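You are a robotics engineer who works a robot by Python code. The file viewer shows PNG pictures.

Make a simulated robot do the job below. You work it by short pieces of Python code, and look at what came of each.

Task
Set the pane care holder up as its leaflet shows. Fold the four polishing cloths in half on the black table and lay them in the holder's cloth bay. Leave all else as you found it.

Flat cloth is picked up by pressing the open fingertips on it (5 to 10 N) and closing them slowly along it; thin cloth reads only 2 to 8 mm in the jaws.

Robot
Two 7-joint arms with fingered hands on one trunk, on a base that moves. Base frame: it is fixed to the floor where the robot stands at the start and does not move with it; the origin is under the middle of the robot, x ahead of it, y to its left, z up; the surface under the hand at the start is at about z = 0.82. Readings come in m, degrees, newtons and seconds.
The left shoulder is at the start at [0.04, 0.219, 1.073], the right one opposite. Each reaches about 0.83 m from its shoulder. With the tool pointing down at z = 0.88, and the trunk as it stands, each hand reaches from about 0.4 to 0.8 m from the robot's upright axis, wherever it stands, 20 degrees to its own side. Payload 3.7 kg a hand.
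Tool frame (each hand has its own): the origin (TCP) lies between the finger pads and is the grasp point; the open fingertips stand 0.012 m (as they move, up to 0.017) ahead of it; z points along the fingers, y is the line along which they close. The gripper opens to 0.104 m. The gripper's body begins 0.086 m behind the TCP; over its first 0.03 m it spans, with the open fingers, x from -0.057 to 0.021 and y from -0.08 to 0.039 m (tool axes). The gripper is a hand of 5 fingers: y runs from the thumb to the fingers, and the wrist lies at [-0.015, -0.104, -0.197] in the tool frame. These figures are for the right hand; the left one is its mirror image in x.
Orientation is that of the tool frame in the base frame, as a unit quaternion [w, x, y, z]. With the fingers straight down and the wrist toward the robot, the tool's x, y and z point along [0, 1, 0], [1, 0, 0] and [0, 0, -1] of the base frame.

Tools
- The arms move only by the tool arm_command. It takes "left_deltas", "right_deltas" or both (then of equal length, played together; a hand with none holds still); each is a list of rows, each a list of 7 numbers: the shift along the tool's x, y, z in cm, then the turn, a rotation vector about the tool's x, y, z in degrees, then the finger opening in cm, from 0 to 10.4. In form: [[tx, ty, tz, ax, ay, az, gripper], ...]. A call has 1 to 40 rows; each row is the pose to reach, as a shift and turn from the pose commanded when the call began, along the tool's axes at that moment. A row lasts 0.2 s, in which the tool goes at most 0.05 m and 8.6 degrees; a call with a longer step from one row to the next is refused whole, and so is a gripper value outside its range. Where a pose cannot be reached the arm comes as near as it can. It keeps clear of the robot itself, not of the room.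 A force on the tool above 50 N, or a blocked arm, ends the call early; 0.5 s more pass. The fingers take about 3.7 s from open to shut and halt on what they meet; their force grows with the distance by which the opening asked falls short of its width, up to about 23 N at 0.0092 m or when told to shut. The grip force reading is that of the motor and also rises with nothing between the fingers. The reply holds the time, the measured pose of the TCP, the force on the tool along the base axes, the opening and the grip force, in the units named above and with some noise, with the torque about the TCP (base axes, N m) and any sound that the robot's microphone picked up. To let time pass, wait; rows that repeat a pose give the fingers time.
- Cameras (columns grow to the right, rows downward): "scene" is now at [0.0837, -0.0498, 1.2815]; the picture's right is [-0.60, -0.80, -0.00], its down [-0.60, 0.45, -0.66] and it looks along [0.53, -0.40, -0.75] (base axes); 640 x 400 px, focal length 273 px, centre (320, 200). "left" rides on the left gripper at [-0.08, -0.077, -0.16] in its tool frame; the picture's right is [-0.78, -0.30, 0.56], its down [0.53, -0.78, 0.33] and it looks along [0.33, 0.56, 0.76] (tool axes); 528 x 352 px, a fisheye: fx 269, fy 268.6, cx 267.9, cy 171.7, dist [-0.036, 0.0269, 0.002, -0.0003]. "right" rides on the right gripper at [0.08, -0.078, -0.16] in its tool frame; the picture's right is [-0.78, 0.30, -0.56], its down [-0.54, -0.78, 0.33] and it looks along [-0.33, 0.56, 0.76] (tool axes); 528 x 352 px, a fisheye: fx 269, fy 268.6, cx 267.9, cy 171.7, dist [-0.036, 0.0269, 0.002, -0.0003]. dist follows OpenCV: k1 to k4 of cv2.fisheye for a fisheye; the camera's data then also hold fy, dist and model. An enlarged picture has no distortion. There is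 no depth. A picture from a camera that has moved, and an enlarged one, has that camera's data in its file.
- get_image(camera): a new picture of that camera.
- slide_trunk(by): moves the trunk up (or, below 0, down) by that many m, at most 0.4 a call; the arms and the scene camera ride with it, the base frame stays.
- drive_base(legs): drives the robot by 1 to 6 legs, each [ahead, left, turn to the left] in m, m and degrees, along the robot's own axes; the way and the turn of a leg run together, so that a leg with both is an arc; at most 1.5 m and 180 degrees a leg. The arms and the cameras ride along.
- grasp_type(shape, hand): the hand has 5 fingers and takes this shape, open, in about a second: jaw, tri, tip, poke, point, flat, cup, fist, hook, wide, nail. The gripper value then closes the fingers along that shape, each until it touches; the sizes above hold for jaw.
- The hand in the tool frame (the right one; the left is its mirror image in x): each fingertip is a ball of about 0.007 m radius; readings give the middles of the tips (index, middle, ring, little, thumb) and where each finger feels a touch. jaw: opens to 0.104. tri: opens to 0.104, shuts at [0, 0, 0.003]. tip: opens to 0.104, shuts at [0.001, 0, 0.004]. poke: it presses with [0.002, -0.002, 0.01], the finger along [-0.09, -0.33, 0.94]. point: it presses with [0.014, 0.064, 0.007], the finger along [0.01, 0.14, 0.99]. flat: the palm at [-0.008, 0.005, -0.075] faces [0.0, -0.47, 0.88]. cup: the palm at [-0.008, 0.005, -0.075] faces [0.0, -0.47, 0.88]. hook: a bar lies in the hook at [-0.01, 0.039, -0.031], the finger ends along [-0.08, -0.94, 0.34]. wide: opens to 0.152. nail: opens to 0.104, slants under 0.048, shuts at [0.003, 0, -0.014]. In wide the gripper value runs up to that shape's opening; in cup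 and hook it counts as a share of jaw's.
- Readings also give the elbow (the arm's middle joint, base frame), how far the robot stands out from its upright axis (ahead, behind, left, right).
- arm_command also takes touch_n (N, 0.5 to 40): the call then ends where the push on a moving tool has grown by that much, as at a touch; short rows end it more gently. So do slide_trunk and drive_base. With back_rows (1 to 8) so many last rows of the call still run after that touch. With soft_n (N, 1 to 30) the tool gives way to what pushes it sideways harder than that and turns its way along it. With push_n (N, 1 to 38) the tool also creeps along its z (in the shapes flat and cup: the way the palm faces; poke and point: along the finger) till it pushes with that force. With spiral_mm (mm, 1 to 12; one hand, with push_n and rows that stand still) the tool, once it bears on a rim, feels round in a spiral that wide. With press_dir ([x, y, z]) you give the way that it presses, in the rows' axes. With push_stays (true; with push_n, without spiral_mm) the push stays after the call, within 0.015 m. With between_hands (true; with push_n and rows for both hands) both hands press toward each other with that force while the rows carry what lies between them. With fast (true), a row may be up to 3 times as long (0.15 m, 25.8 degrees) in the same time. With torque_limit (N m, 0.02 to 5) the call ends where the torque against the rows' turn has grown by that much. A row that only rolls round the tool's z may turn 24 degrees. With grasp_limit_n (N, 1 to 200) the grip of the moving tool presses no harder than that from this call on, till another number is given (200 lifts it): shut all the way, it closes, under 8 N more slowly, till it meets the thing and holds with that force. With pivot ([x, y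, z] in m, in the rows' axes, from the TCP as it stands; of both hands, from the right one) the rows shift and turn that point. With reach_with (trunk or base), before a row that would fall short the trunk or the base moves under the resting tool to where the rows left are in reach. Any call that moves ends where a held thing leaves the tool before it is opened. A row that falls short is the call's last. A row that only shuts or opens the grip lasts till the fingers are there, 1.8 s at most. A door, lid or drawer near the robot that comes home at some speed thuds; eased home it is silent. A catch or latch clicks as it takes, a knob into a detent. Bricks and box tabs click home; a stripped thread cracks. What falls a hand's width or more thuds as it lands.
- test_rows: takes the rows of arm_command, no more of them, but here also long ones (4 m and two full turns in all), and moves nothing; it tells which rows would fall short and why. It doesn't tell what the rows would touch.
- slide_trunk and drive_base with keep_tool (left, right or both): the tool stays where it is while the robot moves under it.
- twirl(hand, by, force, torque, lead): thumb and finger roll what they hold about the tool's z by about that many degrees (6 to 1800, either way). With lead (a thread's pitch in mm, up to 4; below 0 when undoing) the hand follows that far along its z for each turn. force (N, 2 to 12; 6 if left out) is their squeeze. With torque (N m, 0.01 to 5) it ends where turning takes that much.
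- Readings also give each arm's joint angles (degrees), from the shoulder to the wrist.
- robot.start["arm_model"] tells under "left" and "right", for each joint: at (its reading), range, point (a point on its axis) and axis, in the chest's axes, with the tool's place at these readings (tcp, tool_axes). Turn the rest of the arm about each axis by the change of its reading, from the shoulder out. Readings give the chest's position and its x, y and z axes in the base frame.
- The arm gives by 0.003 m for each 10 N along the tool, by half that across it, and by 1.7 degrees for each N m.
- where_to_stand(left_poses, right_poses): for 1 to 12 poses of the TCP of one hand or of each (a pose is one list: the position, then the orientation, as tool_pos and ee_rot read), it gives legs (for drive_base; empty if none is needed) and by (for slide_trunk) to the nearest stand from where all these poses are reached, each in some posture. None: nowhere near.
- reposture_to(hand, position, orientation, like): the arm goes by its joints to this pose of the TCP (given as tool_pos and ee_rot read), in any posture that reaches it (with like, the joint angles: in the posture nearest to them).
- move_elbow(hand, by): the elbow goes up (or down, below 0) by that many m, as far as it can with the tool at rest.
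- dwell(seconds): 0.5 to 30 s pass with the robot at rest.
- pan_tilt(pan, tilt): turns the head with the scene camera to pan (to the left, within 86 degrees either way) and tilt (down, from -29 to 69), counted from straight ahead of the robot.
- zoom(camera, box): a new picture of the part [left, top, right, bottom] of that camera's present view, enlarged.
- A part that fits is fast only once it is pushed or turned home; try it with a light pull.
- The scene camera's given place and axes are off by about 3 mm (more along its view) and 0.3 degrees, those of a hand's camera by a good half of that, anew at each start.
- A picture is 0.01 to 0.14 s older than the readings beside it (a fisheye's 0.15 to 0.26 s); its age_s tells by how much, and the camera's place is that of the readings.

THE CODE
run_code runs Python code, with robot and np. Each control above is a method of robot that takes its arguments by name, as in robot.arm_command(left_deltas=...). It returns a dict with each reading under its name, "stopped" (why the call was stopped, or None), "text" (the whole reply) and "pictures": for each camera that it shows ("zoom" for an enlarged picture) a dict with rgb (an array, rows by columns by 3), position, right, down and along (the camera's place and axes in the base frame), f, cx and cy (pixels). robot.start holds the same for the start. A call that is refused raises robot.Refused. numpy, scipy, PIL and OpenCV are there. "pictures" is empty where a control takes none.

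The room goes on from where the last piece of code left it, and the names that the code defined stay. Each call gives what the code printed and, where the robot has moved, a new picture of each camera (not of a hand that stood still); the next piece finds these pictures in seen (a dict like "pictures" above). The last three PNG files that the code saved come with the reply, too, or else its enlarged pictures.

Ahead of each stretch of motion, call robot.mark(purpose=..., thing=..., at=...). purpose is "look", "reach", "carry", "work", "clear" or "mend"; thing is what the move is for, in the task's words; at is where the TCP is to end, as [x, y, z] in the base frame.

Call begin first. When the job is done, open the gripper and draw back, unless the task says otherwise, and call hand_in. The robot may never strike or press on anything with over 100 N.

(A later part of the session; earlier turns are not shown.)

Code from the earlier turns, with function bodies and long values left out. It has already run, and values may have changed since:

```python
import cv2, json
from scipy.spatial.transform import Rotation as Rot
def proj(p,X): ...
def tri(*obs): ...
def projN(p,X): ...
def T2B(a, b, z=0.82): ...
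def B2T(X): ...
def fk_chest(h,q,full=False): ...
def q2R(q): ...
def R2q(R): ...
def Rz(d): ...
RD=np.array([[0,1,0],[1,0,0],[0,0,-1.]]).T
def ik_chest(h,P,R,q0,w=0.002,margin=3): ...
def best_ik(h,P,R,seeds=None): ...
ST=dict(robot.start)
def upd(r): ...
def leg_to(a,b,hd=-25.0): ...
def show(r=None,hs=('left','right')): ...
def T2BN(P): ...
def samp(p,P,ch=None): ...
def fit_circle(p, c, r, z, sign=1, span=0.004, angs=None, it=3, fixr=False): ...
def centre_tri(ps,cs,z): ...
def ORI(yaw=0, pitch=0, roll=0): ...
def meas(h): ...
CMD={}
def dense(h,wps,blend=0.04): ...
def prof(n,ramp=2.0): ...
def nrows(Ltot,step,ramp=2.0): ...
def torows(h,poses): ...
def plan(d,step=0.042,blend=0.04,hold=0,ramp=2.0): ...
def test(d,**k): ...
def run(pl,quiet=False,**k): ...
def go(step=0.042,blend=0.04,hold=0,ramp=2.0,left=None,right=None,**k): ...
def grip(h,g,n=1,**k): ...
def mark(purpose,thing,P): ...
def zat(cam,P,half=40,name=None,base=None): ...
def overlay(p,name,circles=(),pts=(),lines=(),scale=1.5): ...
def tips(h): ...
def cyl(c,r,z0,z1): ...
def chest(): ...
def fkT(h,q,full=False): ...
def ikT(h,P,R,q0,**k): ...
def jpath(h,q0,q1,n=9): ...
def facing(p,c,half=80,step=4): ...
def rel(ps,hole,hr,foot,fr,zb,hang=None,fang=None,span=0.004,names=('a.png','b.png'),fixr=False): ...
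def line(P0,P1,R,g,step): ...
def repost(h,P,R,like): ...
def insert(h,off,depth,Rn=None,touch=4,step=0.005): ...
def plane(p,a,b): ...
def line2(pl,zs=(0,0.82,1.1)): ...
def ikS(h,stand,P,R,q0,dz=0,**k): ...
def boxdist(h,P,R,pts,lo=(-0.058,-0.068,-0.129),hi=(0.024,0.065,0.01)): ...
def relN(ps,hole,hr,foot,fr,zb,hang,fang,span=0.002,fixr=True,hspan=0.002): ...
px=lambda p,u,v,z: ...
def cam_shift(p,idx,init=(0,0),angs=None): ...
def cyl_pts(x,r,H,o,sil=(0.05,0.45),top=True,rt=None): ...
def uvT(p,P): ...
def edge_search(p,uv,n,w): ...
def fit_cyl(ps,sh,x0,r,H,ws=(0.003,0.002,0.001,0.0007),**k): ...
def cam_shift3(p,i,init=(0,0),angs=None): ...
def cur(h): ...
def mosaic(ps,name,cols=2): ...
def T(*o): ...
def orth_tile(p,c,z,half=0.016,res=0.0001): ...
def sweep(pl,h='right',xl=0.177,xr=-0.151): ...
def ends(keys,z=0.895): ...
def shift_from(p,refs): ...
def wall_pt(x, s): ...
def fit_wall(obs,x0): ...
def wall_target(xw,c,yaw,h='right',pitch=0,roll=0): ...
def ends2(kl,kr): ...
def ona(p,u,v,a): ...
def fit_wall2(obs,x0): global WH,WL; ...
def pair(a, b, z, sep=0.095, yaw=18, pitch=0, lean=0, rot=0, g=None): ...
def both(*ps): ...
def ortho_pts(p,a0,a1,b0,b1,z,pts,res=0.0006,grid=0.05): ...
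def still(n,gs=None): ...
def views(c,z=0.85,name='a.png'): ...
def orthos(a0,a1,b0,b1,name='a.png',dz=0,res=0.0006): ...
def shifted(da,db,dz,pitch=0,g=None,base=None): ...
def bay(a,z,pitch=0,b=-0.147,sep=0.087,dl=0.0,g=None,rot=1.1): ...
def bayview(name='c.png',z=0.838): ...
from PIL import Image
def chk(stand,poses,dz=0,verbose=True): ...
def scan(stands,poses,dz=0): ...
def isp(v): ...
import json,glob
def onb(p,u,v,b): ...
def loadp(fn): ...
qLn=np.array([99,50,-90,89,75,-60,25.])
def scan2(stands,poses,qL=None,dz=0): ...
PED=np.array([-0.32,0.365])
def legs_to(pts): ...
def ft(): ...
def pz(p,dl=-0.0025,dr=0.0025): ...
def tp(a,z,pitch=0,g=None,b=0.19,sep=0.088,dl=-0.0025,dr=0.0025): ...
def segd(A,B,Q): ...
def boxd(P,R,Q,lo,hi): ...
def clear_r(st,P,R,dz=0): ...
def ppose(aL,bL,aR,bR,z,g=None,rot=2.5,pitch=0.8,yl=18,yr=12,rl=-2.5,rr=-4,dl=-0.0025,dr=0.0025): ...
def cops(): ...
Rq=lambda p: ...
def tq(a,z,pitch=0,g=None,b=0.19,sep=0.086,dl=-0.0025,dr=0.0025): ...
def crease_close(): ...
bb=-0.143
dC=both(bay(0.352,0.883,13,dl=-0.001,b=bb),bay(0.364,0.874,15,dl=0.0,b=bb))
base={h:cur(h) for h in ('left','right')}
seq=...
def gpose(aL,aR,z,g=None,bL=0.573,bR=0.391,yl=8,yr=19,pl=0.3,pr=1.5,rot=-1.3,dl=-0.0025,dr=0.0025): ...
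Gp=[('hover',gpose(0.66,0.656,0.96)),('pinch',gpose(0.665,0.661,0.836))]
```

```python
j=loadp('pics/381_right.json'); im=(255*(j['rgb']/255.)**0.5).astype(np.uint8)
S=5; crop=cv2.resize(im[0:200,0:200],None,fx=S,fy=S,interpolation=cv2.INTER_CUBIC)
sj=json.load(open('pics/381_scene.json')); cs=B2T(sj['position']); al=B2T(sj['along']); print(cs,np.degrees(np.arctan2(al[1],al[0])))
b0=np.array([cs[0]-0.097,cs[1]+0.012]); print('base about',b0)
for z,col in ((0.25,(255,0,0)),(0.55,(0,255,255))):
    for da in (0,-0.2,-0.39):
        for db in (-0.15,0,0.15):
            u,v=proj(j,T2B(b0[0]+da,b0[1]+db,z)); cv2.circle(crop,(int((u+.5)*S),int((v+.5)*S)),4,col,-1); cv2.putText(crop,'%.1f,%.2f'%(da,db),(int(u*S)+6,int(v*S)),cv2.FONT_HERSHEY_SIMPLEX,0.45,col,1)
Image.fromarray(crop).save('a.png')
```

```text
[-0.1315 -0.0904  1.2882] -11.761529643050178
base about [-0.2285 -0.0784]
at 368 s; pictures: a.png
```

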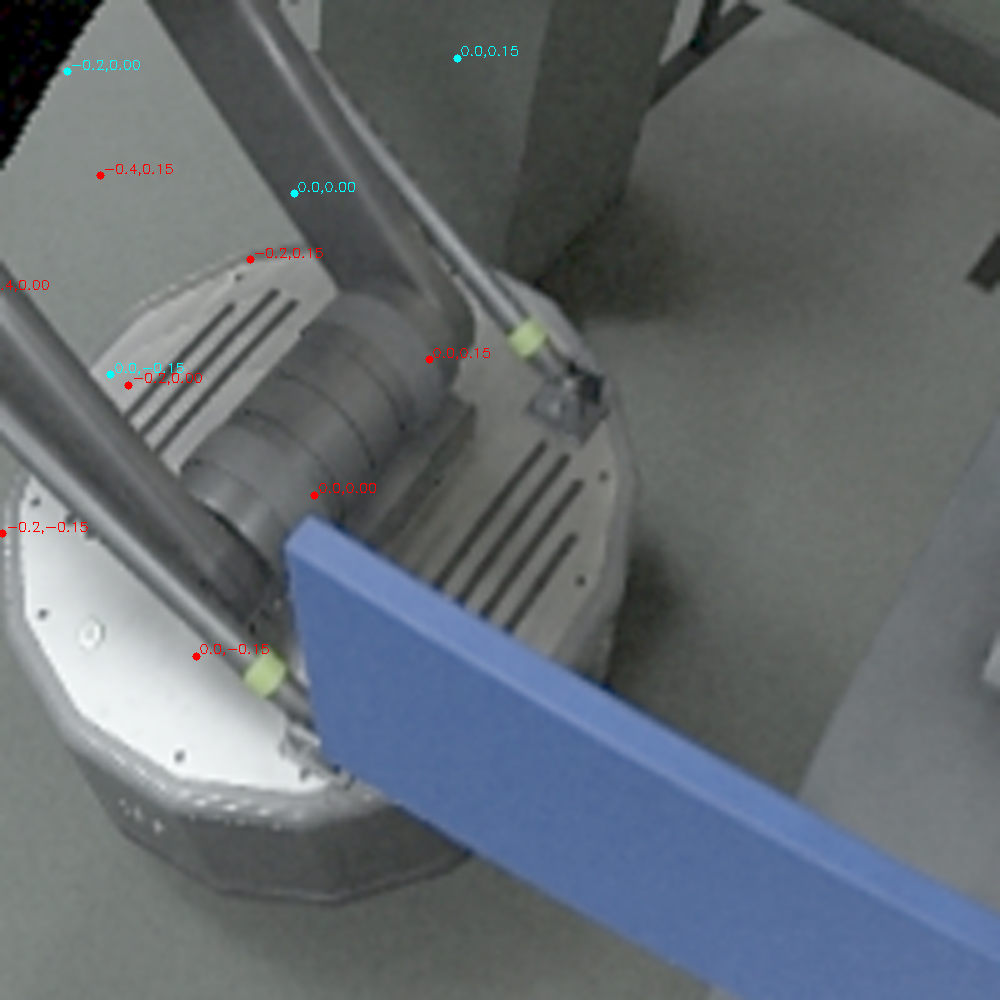

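```python
def kneeclear(a,b,hd):
    X=Rz(-hd)[:2,:2]@(PED-np.array([a,b])); kn=np.array([a,b])+Rz(hd)[:2,:2]@np.array([-0.39,0.17])
    return round(X[1]-0.17,3), round(0.365-kn[1],3)
SS=[(0.005,0.19,6),(0.005,0.21,9),(0.005,0.23,13),(0.005,0.26,18)]
print([kneeclear(*s) for s in SS])
for yl,dz in ((0,0),(0,-0.08),(-5,0)):
    print('flipped, left toe-in',yl,'dz',dz)
    scan2(SS,[('hover',gpose(0.66,0.656,0.96,yl=yl,yr=20,bL=0.575,bR=0.386)),('pinch',gpose(0.662,0.658,0.836,yl=yl,yr=20,bL=0.575,bR=0.386))],dz=dz)
print('normal')
scan2(SS,[('hover',gpose(0.66,0.656,0.96,yl=14,yr=15,bL=0.569,bR=0.394)),('pinch',gpose(0.662,0.658,0.836,yl=14,yr=15,bL=0.569,bR=0.394))],qLn)
```

```text
[(np.float64(0.038), np.float64(0.047)), (np.float64(0.034), np.float64(0.048)), (np.float64(0.035), np.float64(0.057)), (np.float64(0.03), np.float64(0.064))]
flipped, left toe-in 0 dz 0
(0.005, 0.19, 6) ped 0.37  | l e 0.002 m 3(q7) elb [0.27 0.62] q [  90   37 -101   52  -90   45 -169] | r e 0.003 m 3(q2) elb [0.34 0.14] q [ 86 -20 -90  21  66 -53  36]
(0.005, 0.21, 9) ped 0.36  | l e 0.002 m 3(q7) elb [0.27 0.62] q [  89   30  -97   49  -93   47 -169] | r e 0.000 m 14(q2) elb [0.37 0.11] q [ 82  -7 -81  39  53 -60  43]
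(0.005, 0.23, 13) ped 0.35  | l e 0.002 m 3(q7) elb [0.27 0.62] q [  89   21  -99   44  -90   46 -169] | r e 0.000 m 26(q2) elb [0.4  0.09] q [ 81   5 -80  54  50 -64  48]
(0.005, 0.26, 18) ped 0.34  | l e 0.003 m 3(q7) elb [0.26 0.61] q [  89   10  -99   37  -90   46 -169] | r e 0.000 m 36(q6) elb [0.42 0.08] q [ 79  19 -78  69  48 -68  52]
flipped, left toe-in 0 dz -0.08
(0.005, 0.19, 6) ped 0.37  | l e 0.007 m 3(q7) elb [0.26 0.62] q [  97   38  -98   54  -90   53 -169] | r e 0.010 m 3(q2) elb [0.34 0.14] q [ 94 -20 -91  21  74 -59  33]
(0.005, 0.21, 9) ped 0.36  | l e 0.006 m 3(q7) elb [0.26 0.62] q [  97   31  -97   50  -90   54 -169] | r e 0.000 m 7(q2) elb [0.38 0.11] q [ 90  -7 -79  39  58 -67  40]
(0.005, 0.23, 13) ped 0.35  | l e 0.007 m 3(q7) elb [0.26 0.62] q [  96   22  -96   45  -90   54 -169] | r e 0.000 m 23(q2) elb [0.4  0.09] q [ 89   5 -78  54  55 -71  45]
(0.005, 0.26, 18) ped 0.34  | l e 0.009 m 3(q7) elb [0.26 0.62] q [  95   11  -96   38  -90   54 -169] | r e 0.000 m 31(q6) elb [0.43 0.08] q [ 87  19 -76  69  54 -75  49]
flipped, left toe-in -5 dz 0
(0.005, 0.19, 6) ped 0.37  | l e 0.000 m 6(q7) elb [0.26 0.62] q [  82   37  -83   54 -107   53 -162] | r e 0.003 m 3(q2) elb [0.34 0.14] q [ 86 -20 -90  21  66 -53  36]
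(0.005, 0.21, 9) ped 0.36  | l e 0.000 m 7(q7) elb [0.26 0.62] q [  83   30  -83   51 -108   53 -161] | r e 0.000 m 14(q2) elb [0.37 0.11] q [ 82  -7 -81  39  53 -60  43]
(0.005, 0.23, 13) ped 0.35  | l e 0.000 m 7(q7) elb [0.26 0.62] q [  83   21  -83   45 -108   53 -162] | r e 0.000 m 26(q2) elb [0.4  0.09] q [ 81   5 -80  54  50 -64  48]
(0.005, 0.26, 18) ped 0.34  | l e 0.000 m 5(q7) elb [0.26 0.61] q [  84    9  -83   36 -108   52 -164] | r e 0.000 m 36(q6) elb [0.42 0.08] q [ 79  19 -78  69  48 -68  52]
normal
(0.005, 0.19, 6) ped 0.37  | l e 0.000 m 41(q4) elb [0.27 0.61] q [ 82  35 -81  45  91 -52 -15] | r e 0.007 m 3(q2) elb [0.34 0.14] q [ 85 -20 -90  23  61 -55  45]
(0.005, 0.21, 9) ped 0.36  | l e 0.000 m 38(q4) elb [0.27 0.61] q [ 83  29 -81  42  90 -52 -14] | r e 0.000 m 10(q2) elb [0.37 0.13] q [ 83 -11 -82  35  52 -61  48]
(0.005, 0.23, 13) ped 0.35  | l e 0.000 m 31(q4) elb [0.27 0.61] q [ 83  19 -80  35  90 -53 -16] | r e 0.000 m 24(q2) elb [0.4  0.11] q [ 82   2 -81  51  48 -66  54]
(0.005, 0.26, 18) ped 0.34  | l e 0.000 m 18(q4) elb [0.27 0.59] q [ 84   5 -79  23  89 -53 -20] | r e 0.000 m 33(q6) elb [0.42 0.09] q [ 79  16 -79  67  46 -71  58]
at 368 s; pictures: none, as the robot has not moved
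```

```python
stG=(0.003,0.22,11); print(kneeclear(*stG))
GK=dict(yl=-4,yr=20,bL=0.575,bR=0.388)
def rel_home(p,st):
    bs=B2T(list(ST['robot x, y, heading'][:2])+[0]); bs[2]=0; hd=ST['robot x, y, heading'][2]+25; Q=Rz(hd-st[2]); C=np.array([st[0],st[1],0])
    return {h:(bs+Q@(P-C),Q@R,g) for h,(P,R,g) in p.items()}
hv=rel_home(gpose(0.642,0.638,0.945,6.4,**GK),stG)
mid=pair(0.335,0.03,0.972,sep=0.09,yaw=15,rot=0,g=5.2)
d=both(mid,hv); r=test(d)
lowt=rel_home(gpose(0.664,0.66,0.834,6.4,**GK),stG); r2=test(both(mid,hv,lowt))
if 'every row' in r['text'] and 'every row' in r2['text']:
    mark('reach','green cloth',(0.65,0.482,0.84))
    go(**d)
    lg=legs_to([(-0.10,0.085,5),stG]); print(np.round(lg,3))
    r=upd(robot.drive_base(legs=lg)); CMD.clear(); show(r)
    orthos(0.49,0.82,0.32,0.65,'a.png')
```

```text
(np.float64(0.034), np.float64(0.053))
12 every row is in reach
left fingertips at the last pose, as now bent (base frame): [[0.579, 0.023, 0.94], [0.589, 0.037, 0.94], [0.57, 0.07, 0.999], [0.575, 0.08, 1.006], [0.54, 0.06, 0.941]]
right fingertips at the last pose, as now bent (base frame): [[0.477, -0.104, 0.943], [0.471, -0.12, 0.943], [0.433, -0.125, 1.001], [0.429, -0.136, 1.008], [0.425, -0.096, 0.943]]
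15 every row is in reach
left fingertips at the last pose, as now bent (base frame): [[0.597, 0.01, 0.829], [0.607, 0.024, 0.83], [0.588, 0.057, 0.888], [0.593, 0.067, 0.895], [0.558, 0.047, 0.83]]
right fingertips at the last pose, as now bent (base frame): [[0.494, -0.118, 0.832], [0.489, -0.134, 0.832], [0.451, -0.138, 0.89], [0.446, -0.149, 0.897], [0.442, -0.11, 0.832]]
t 371.4 stopped None base [-0.2055  0.0569] -25.4 chest z 1.0699
left T [0.4907 0.2778 0.9439] rv [ 0.4 -0.5 -8.7] F [-0.7  0.   0. ] w 0.0646 g 0.0 q [94.8, 30.2, -84.1, 56.7, -103.7, 63.6, -160.1] elb [0.12 0.42 1.1 ]
right T [0.4512 0.0977 0.9464] rv [ 0.  -1.7  7.2] F [0.1 0.4 0.1] w 0.0636 g 0.0 q [90.4, 0.4, -73.6, 53.8, 53.1, -75.5, 45.2] elb [ 0.15 -0.15  1.08]
  >> ["left joints allow a turn about the tool's z of: [0.0, -70.0]", "right joints allow a turn about the tool's z of: [40.0, -60.0]", 'stops so far: 1']
[[0.107 0.024 5.4  ]
 [0.121 0.119 6.   ]]
t 374.4 stopped None base [0.0021 0.2214] -13.9 chest z 1.0698
left T [0.6417 0.5744 0.9443] rv [ 0.  -0.4  2.6] F [-0.5 -0.1  0.3] w 0.0648 g 0.0 q [94.8, 30.2, -83.9, 56.4, -103.4, 63.7, -160.4] elb [0.25 0.64 1.1 ]
right T [0.6383 0.3895 0.9463] rv [ 0.1 -1.6 18.5] F [ 0.2  0.1 -0.1] w 0.0638 g 0.1 q [90.4, 0.4, -73.6, 53.9, 53.1, -75.6, 45.2] elb [0.39 0.09 1.08]
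at 374 s; pictures: scene, right, left, a.png
```

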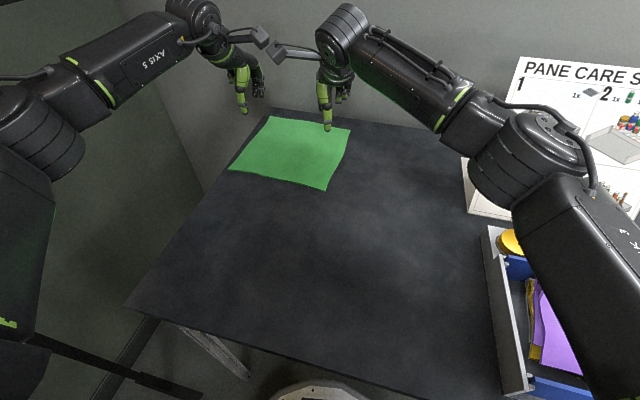

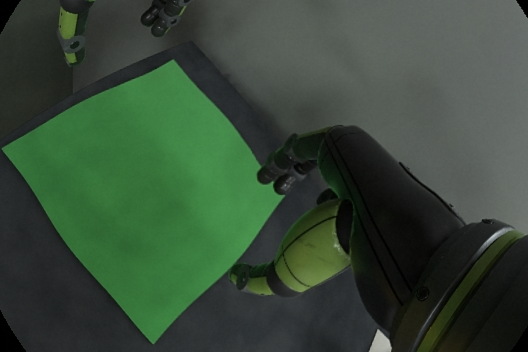

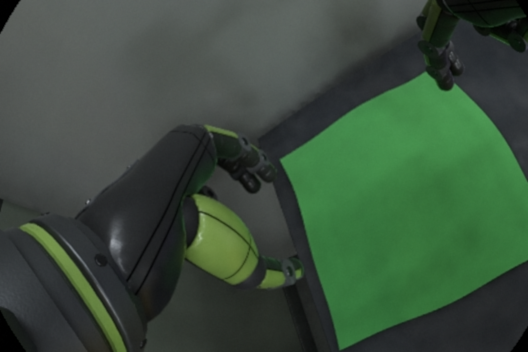

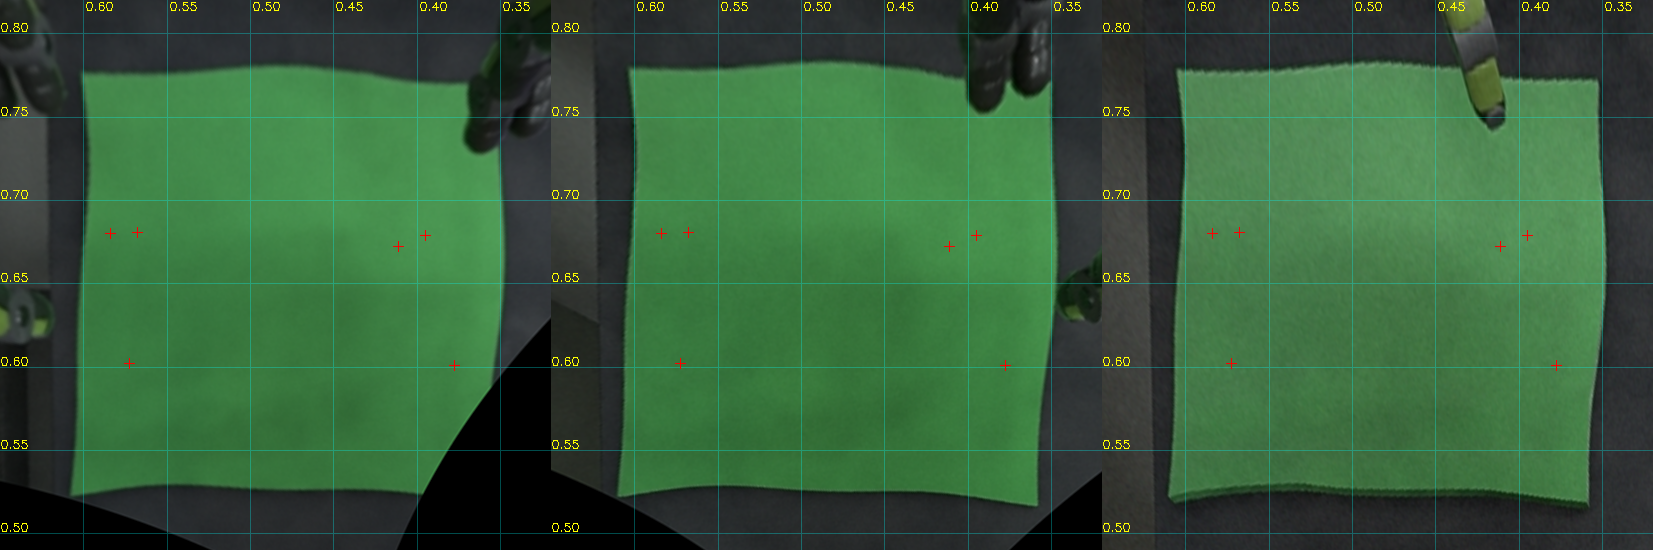

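```python
print('camera centres apart %.3f'%np.linalg.norm(np.array(seen['left']['position'])-np.array(seen['right']['position'])))
GK=dict(yl=-4,yr=20,bL=0.572,bR=0.387)
d=both(gpose(0.647,0.6415,0.865,6.4,**GK),gpose(0.647,0.6415,0.8405,6.4,**GK))
r=test(d,step=0.025,blend=0.01)
if 'every row' in r['text']:
    mark('work','green cloth',(0.644,0.48,0.836))
    go(step=0.025,blend=0.01,**d)
    F0=ft()
    r=run(still(5),push_n=8); cops()
    orthos(0.49,0.82,0.32,0.65,'a.png')
```

```text
camera centres apart 0.060
7 every row is in reach
left fingertips at the last pose, as now bent (base frame): [[0.861, 0.222, 0.834], [0.867, 0.238, 0.834], [0.831, 0.271, 0.893], [0.834, 0.282, 0.9], [0.792, 0.26, 0.835]]
right fingertips at the last pose, as now bent (base frame): [[0.784, 0.082, 0.84], [0.783, 0.066, 0.84], [0.733, 0.054, 0.898], [0.731, 0.042, 0.905], [0.705, 0.082, 0.839]]
t 376.8 stopped None base [0.002  0.2214] -13.9 chest z 1.0698
left T [0.6477 0.5717 0.8381] rv [ 0.  -0.4  2.6] F [-0.5 -0.1  0.2] w 0.0648 g 0.2 q [85.0, 29.6, -86.3, 55.6, -107.6, 52.9, -158.0] elb [0.25 0.64 1.05]
right T [0.6419 0.3853 0.8434] rv [ 0.  -1.7 18.5] F [-0.   0.5  0.2] w 0.0638 g 0.1 q [80.1, 1.7, -76.5, 55.2, 46.0, -67.7, 48.6] elb [0.39 0.08 1.02]
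  >> ["left joints allow a turn about the tool's z of: [0.0, -70.0]", "right joints allow a turn about the tool's z of: [40.0, -60.0]", 'stops so far: 1']
t 378.3 stopped None base [0.002  0.2214] -13.9 chest z 1.07
left T [0.6478 0.5722 0.8325] rv [-0.  -0.7  2.4] F [-1.8  0.1  7.6] w 0.0619 g 0.1 q [84.2, 29.2, -86.4, 54.7, -107.6, 51.9, -158.5] elb [0.25 0.63 1.04]
right T [0.6418 0.3858 0.8393] rv [ 0.2 -1.5 18.6] F [1.1 0.5 7.3] w 0.0634 g 0.1 q [79.6, 1.3, -76.4, 54.0, 45.9, -67.0, 48.1] elb [0.39 0.09 1.02]
  >> ["left joints allow a turn about the tool's z of: [0.0, -70.0]", "right joints allow a turn about the tool's z of: [40.0, -60.0]", 'stops so far: 1']
left Fz 7.4 cop y -0.0077 [[-0.0087, 0.0374, 0.0035], [0.0091, 0.0377, 0.003], [0.0014, -0.0403, 0.0022]]
right Fz 7.1 cop y -0.0271 [[0.0094, 0.0389, 0.0036], [-0.0088, 0.0393, 0.0047], [0.0002, -0.0398, 0.0031]]
at 378 s; pictures: scene, right, left, a.png
```

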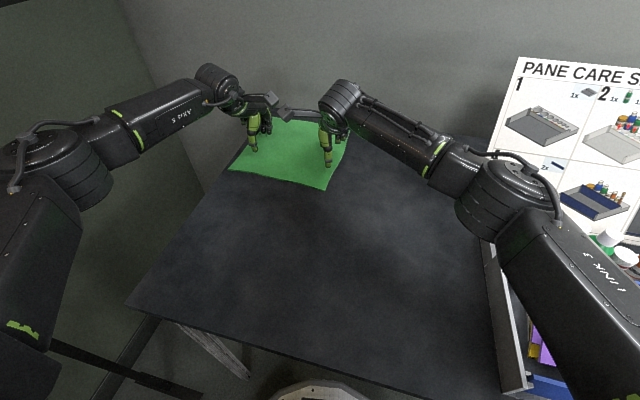

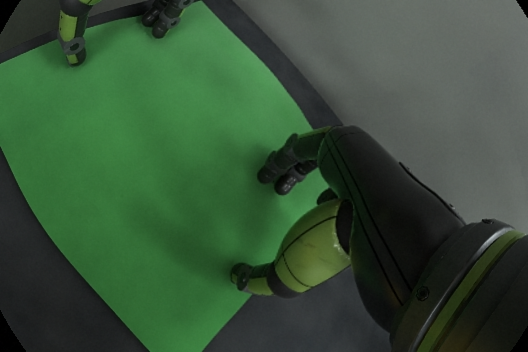

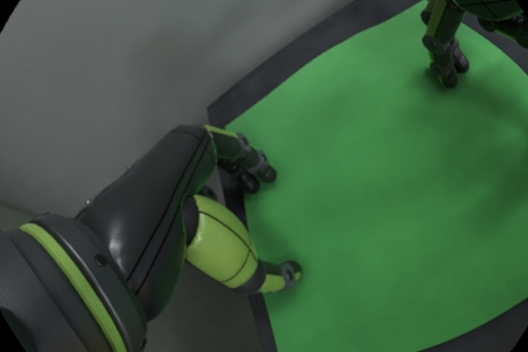

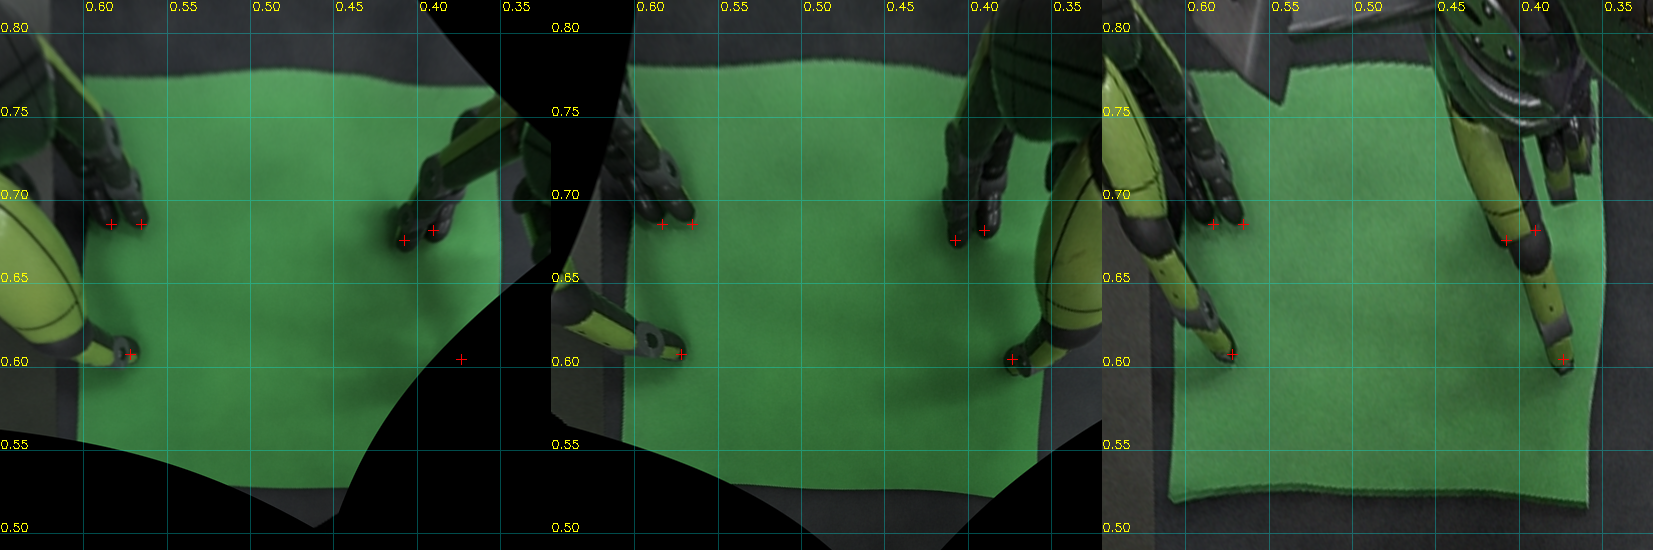

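```python
gs=[6.0,5.5,5.0,4.5,4.0,3.5,3.0,2.5,2.0,1.5,1.2,0,0]
pl={}
for h,p0,p1 in (('left',0.4,3.0),('right',0.0,2.0)):
    P,R=cur(h); yd=R[:,1].copy(); yd[2]=0; rows=[]
    for g in gs:
        f=min(1,(6.4-g)/5.2); pit=p0+(p1-p0)*f**3
        rows.append((P+yd*0.010*f,Rot.from_rotvec(-np.cross([0,0,1],yd)*np.radians(pit)).as_matrix()@R,g))
    pl[h]=rows
print('check pitch sign (thumb side should sink):',(pl['left'][-1][1]@np.array([0,-0.03,0]))[2].round(4))
r=run(pl,push_n=8,grasp_limit_n=20)
print(ST['left_fingertips'],ST['right_fingertips'])
orthos(0.49,0.82,0.32,0.65,'a.png')
PL,RL=meas('left'); PR,RR_=meas('right'); mosaic([zat('left',PL,55),zat('right',PL,45),zat('right',PR,55)],'c.png',3)
```

```text
check pitch sign (thumb side should sink): -0.0019
t 381.4 stopped None base [0.002  0.2214] -13.9 chest z 1.0701
left T [0.6586 0.5718 0.831 ] rv [ 0.1 -4.   2.5] F [ 0.6 -0.3  8.8] w 0.0166 g 19.9 q [83.4, 29.1, -86.4, 54.5, -109.7, 48.1, -157.3] elb [0.25 0.63 1.04]
right T [0.652  0.3892 0.8379] rv [ 1.  -3.9 18.6] F [0.2 0.6 9.6] w 0.013 g 19.8 q [79.1, 0.9, -76.6, 52.7, 44.0, -63.9, 48.6] elb [0.39 0.09 1.01]
  >> ["left joints allow a turn about the tool's z of: [0.0, -70.0]", "right joints allow a turn about the tool's z of: [40.0, -50.0]", 'stops so far: 1']
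[[-0.0095, 0.0168, 0.0032], [0.0093, 0.0136, 0.0021], [0.0244, -0.005, -0.0654], [0.0368, -0.0046, -0.0701], [-0.001, -0.0033, -0.0008]] [[0.0088, 0.0139, 0.002], [-0.0084, 0.0133, 0.0019], [-0.0251, -0.0059, -0.0648], [-0.037, -0.0062, -0.0698], [0.0024, -0.0052, 0.0]]
at 381 s; pictures: scene, right, left, a.png, c.png
```

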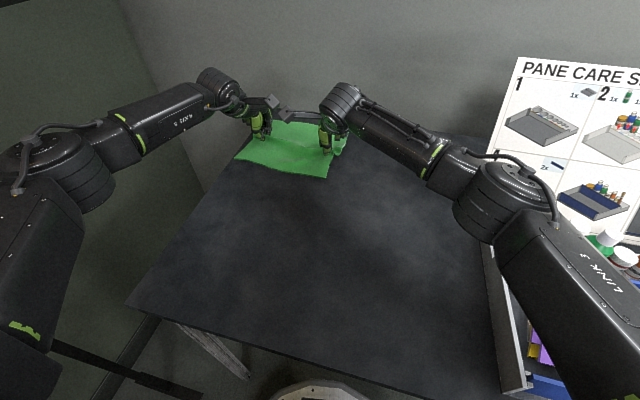

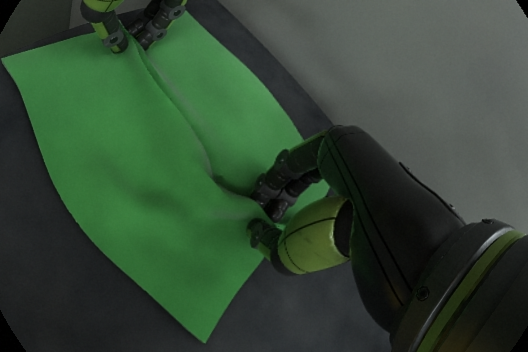

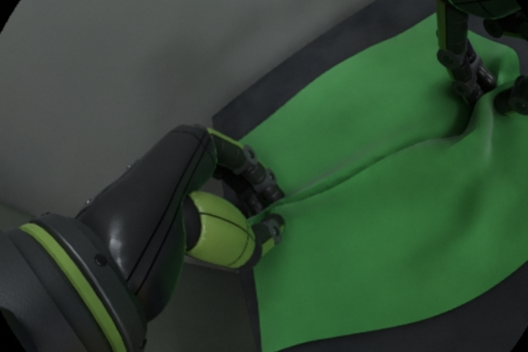

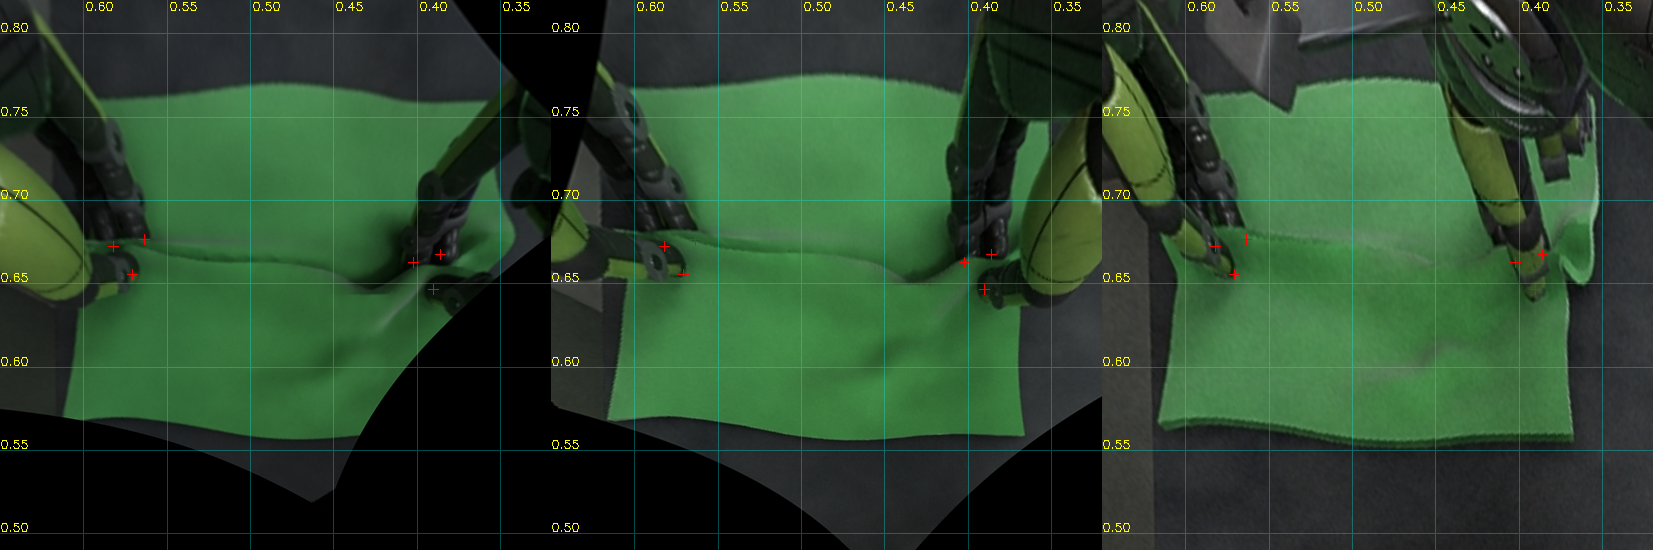

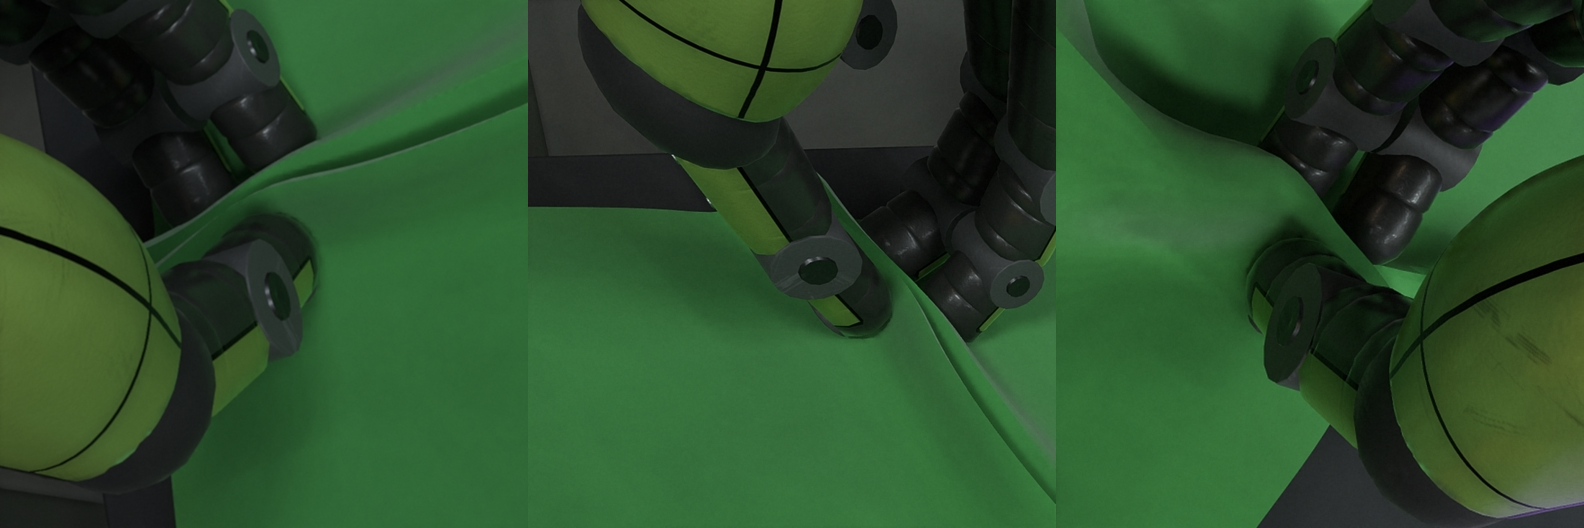

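```python
mark('work','green cloth',(0.56,0.46,0.968))
bs=B2T(list(ST['robot x, y, heading'][:2])+[0])[:2]; hd=ST['robot x, y, heading'][2]+25
c=np.append(bs,0)+Rz(hd)@np.array([0.595,0.133,0])
up=gpose(0.655,0.65,0.95,0,yl=-4,yr=20,bL=0.572,bR=0.388,pl=1,pr=1)
fw=pz(pair(c[0],c[1],0.97,sep=0.092,yaw=15,rot=hd,g=0))
d=both(up,fw); r=test(d,step=0.021)
if 'every row' in r['text']:
    r=go(step=0.021,blend=0.03,**d)
    zat('scene',(c[0],c[1],0.9),60,'b.png')
    if not r['stopped'] and min(ST['left_finger_force'],ST['right_finger_force'])>12:
        mark('carry','green cloth',(0.39,0.19,0.97))
        r=upd(robot.drive_base(legs=legs_to([(-0.10,0.085,5),(-0.208,0.056,0)]))); CMD.clear(); show(r)
        zat('scene',(0.39,0.19,0.9),60,'a.png')
```

```text
14 every row is in reach
left fingertips at the last pose, as now bent (base frame): [[0.738, 0.259, 0.959], [0.744, 0.277, 0.959], [0.736, 0.299, 1.027], [0.741, 0.31, 1.032], [0.723, 0.277, 0.963]]
right fingertips at the last pose, as now bent (base frame): [[0.696, 0.106, 0.962], [0.696, 0.088, 0.963], [0.679, 0.072, 1.032], [0.679, 0.06, 1.037], [0.678, 0.099, 0.967]]
t 384.8 stopped None base [0.0021 0.2213] -13.9 chest z 1.0693
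left T [0.5429 0.5572 0.9616] rv [ 0.2  0.7 -3.5] F [-0.4 -0.6  0. ] w 0.0139 g 20.0 q [96.6, 46.7, -82.8, 87.2, -102.7, 69.7, -152.2] elb [0.18 0.7  1.1 ]
right T [0.5785 0.3768 0.9665] rv [-0.5  0.2 26. ] F [ 0.1  0.9 -0.2] w 0.0101 g 19.4 q [89.4, 7.2, -69.7, 72.3, 55.7, -83.8, 45.5] elb [0.4  0.05 1.07]
  >> ["left joints allow a turn about the tool's z of: [10.0, -130.0]", "right joints allow a turn about the tool's z of: [70.0, -80.0]", 'stops so far: 1']
t 387.7 stopped None base [-0.2087  0.0525] -25.1 chest z 1.0694
left T [0.3854 0.2825 0.9623] rv [  0.1   0.6 -14.7] F [-0.5 -0.4  0. ] w 0.013 g 19.6 q [96.5, 46.7, -82.6, 87.1, -102.6, 69.6, -152.3] elb [0.06 0.49 1.1 ]
right T [0.3856 0.0982 0.9665] rv [-0.5  0.3 14.9] F [0.2 0.2 0. ] w 0.0091 g 19.9 q [89.3, 7.2, -69.7, 72.2, 55.8, -83.8, 45.4] elb [ 0.14 -0.18  1.07]
at 388 s; pictures: scene, right, left, b.png, a.png
```

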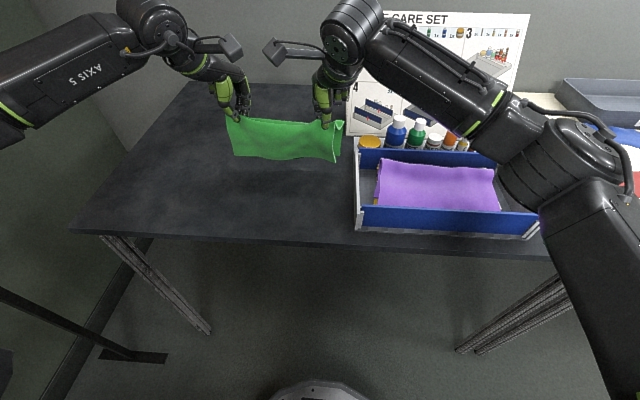

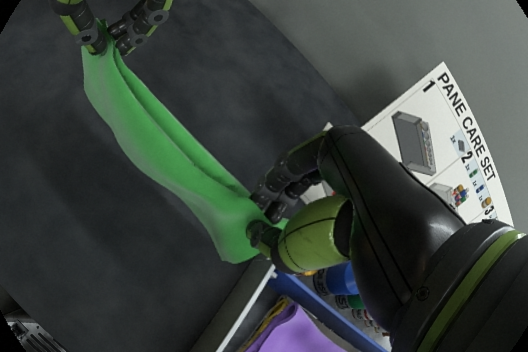

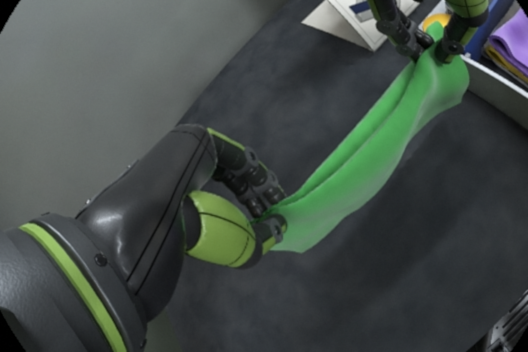

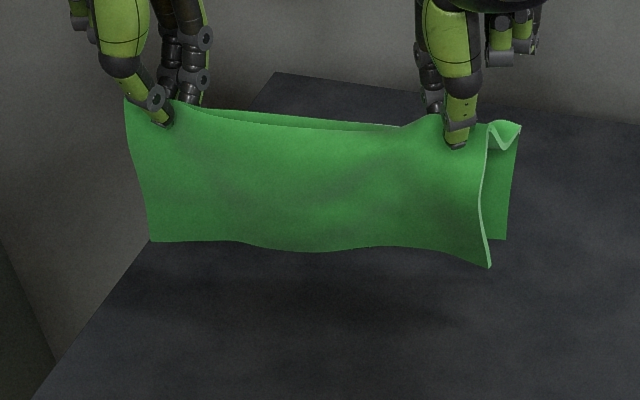

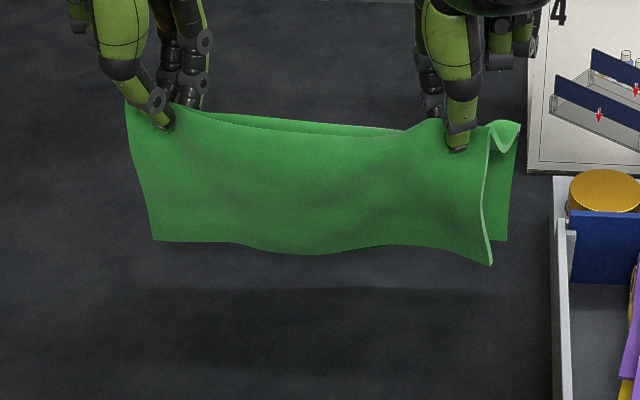

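```python
a0=meas('left')[0][0]
def tg(a,z,pitch=0,g=None,b=0.19): return pz(pair(a,b,z,sep=0.092,yaw=15,pitch=pitch,rot=0,g=g))
d=both(tg(a0-0.003,0.922),tg(a0-0.042,0.904,7),tg(a0-0.074,0.879,14),tg(a0-0.102,0.856,20))
r=test(d,step=0.02,blend=0.02)
if 'every row' in r['text']:
    mark('work','green cloth',(a0-0.102,0.19,0.856))
    r=go(step=0.02,blend=0.02,**d)
    orthos(0.22,0.46,0.03,0.35,'a.png',dz=0.004)
    PL,RL=meas('left'); PR,RR_=meas('right'); mosaic([zat('left',PL,80),zat('right',PL,70),zat('left',PR,70)],'c.png',3)
```

```text
11 every row is in reach
left fingertips at the last pose, as now bent (base frame): [[0.383, 0.12, 0.854], [0.392, 0.134, 0.856], [0.368, 0.167, 0.916], [0.374, 0.178, 0.921], [0.372, 0.137, 0.852]]
right fingertips at the last pose, as now bent (base frame): [[0.312, -0.026, 0.858], [0.308, -0.042, 0.86], [0.269, -0.045, 0.921], [0.264, -0.056, 0.927], [0.293, -0.029, 0.855]]
t 392.9 stopped None base [-0.2087  0.0525] -25.1 chest z 1.0695
left T [0.2827 0.2816 0.8533] rv [  2.6 -20.  -14.8] F [-0.4 -0.2 -0.3] w 0.0115 g 20.0 q [75.2, 68.4, -87.0, 128.1, -152.8, 53.8, -116.6] elb [-0.04  0.57  1.04]
right T [0.2825 0.0974 0.8588] rv [ -2.7 -19.8  15. ] F [0.1 0.7 0.1] w 0.0086 g 19.9 q [73.9, 17.4, -84.9, 113.2, 20.0, -88.0, 75.1] elb [ 0.13 -0.24  0.99]
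  >> ["left joints allow a turn about the tool's z of: [30.0, -320.0]", "right joints allow a turn about the tool's z of: [40.0, -230.0]", 'stops so far: 1']
at 393 s; pictures: scene, right, left, a.png, c.png
```

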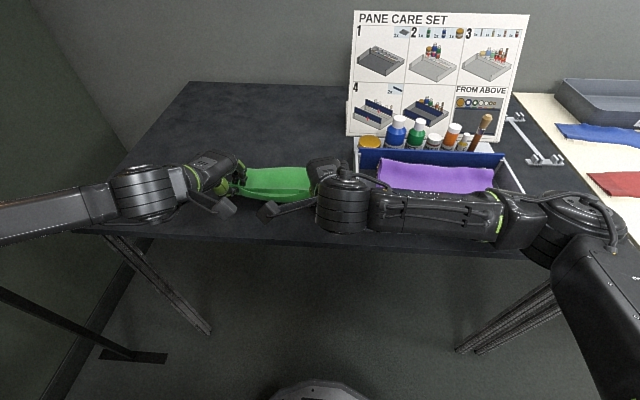

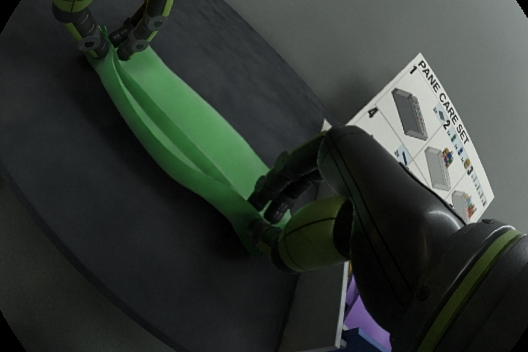

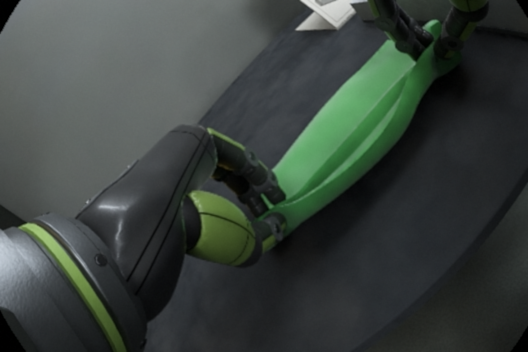

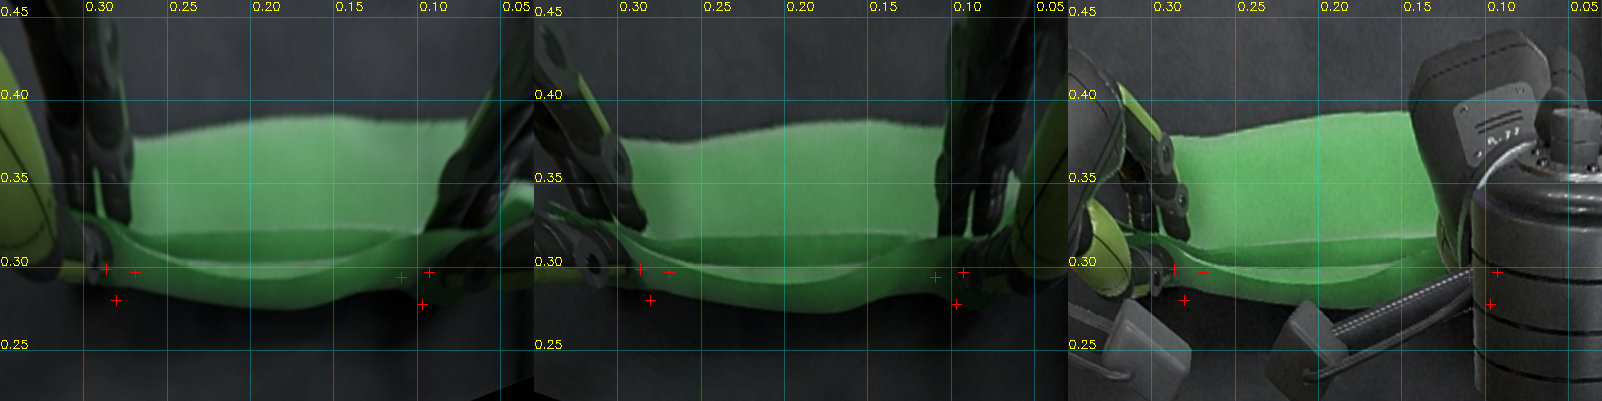

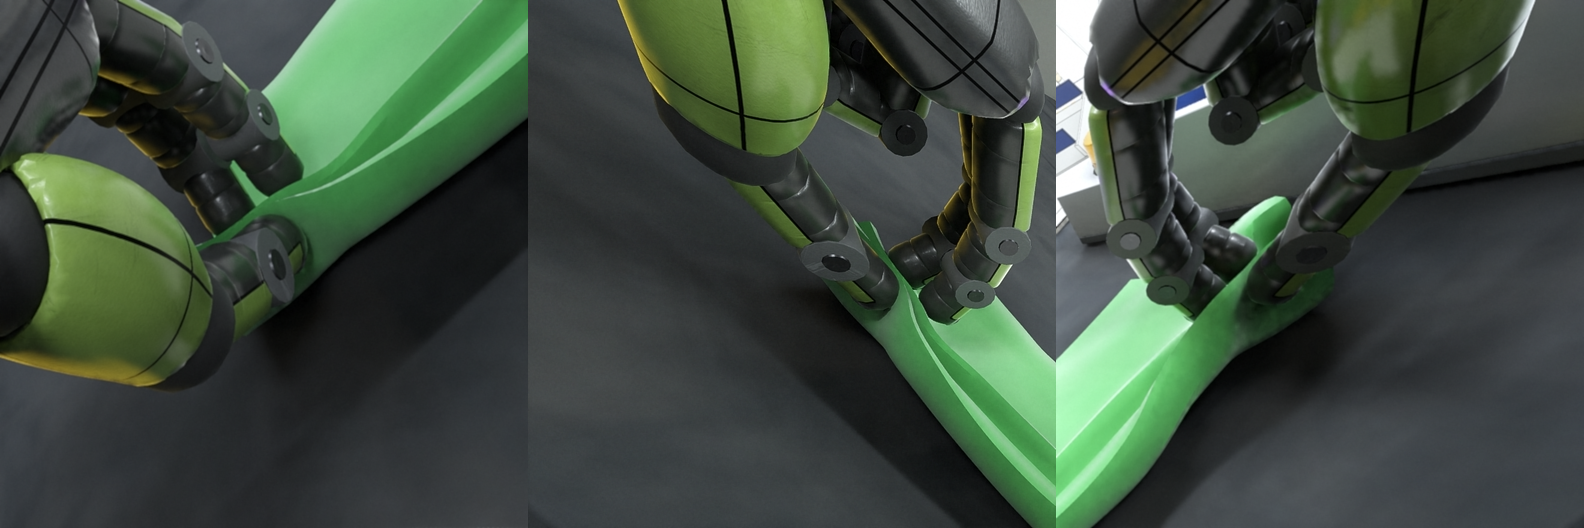

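```python
mark('clear','green cloth',(0.27,0.19,0.89))
base={h:cur(h) for h in ('left','right')}
seq=[shifted(-0.002,0,0.0,-1,1.4,base),shifted(-0.006,0,0.001,-3,2.6,base),shifted(-0.009,0,0.005,-6,3.8,base),shifted(-0.011,0,0.015,-11,4.6,base),shifted(-0.013,0,0.027,-16,4.6,base),shifted(-0.014,0,0.035,-20,4.6,base)]
r=run(both(*seq))
orthos(0.22,0.46,0.03,0.35,'a.png',dz=0.004)
views((0.32,0.19),0.83,'c.png')
```

```text
t 394.6 stopped None base [-0.2087  0.0525] -25.1 chest z 1.0693
left T [0.269  0.2816 0.888 ] rv [ -0.2  -0.  -14.9] F [-0.8  0.1  0.1] w 0.0458 g 0.0 q [87.7, 63.5, -83.9, 119.1, -114.4, 66.3, -134.7] elb [-0.01  0.55  1.07]
right T [0.2686 0.0983 0.8936] rv [ 0.2  0.  15. ] F [0.3 0.4 0.1] w 0.0454 g 0.0 q [78.9, 15.3, -73.5, 104.7, 47.9, -91.7, 66.4] elb [ 0.13 -0.23  1.02]
  >> ["left joints allow a turn about the tool's z of: [20.0, -330.0]", "right joints allow a turn about the tool's z of: [120.0, -150.0]", 'stops so far: 1']
at 395 s; pictures: scene, right, left, a.png, c.png, b.png
```

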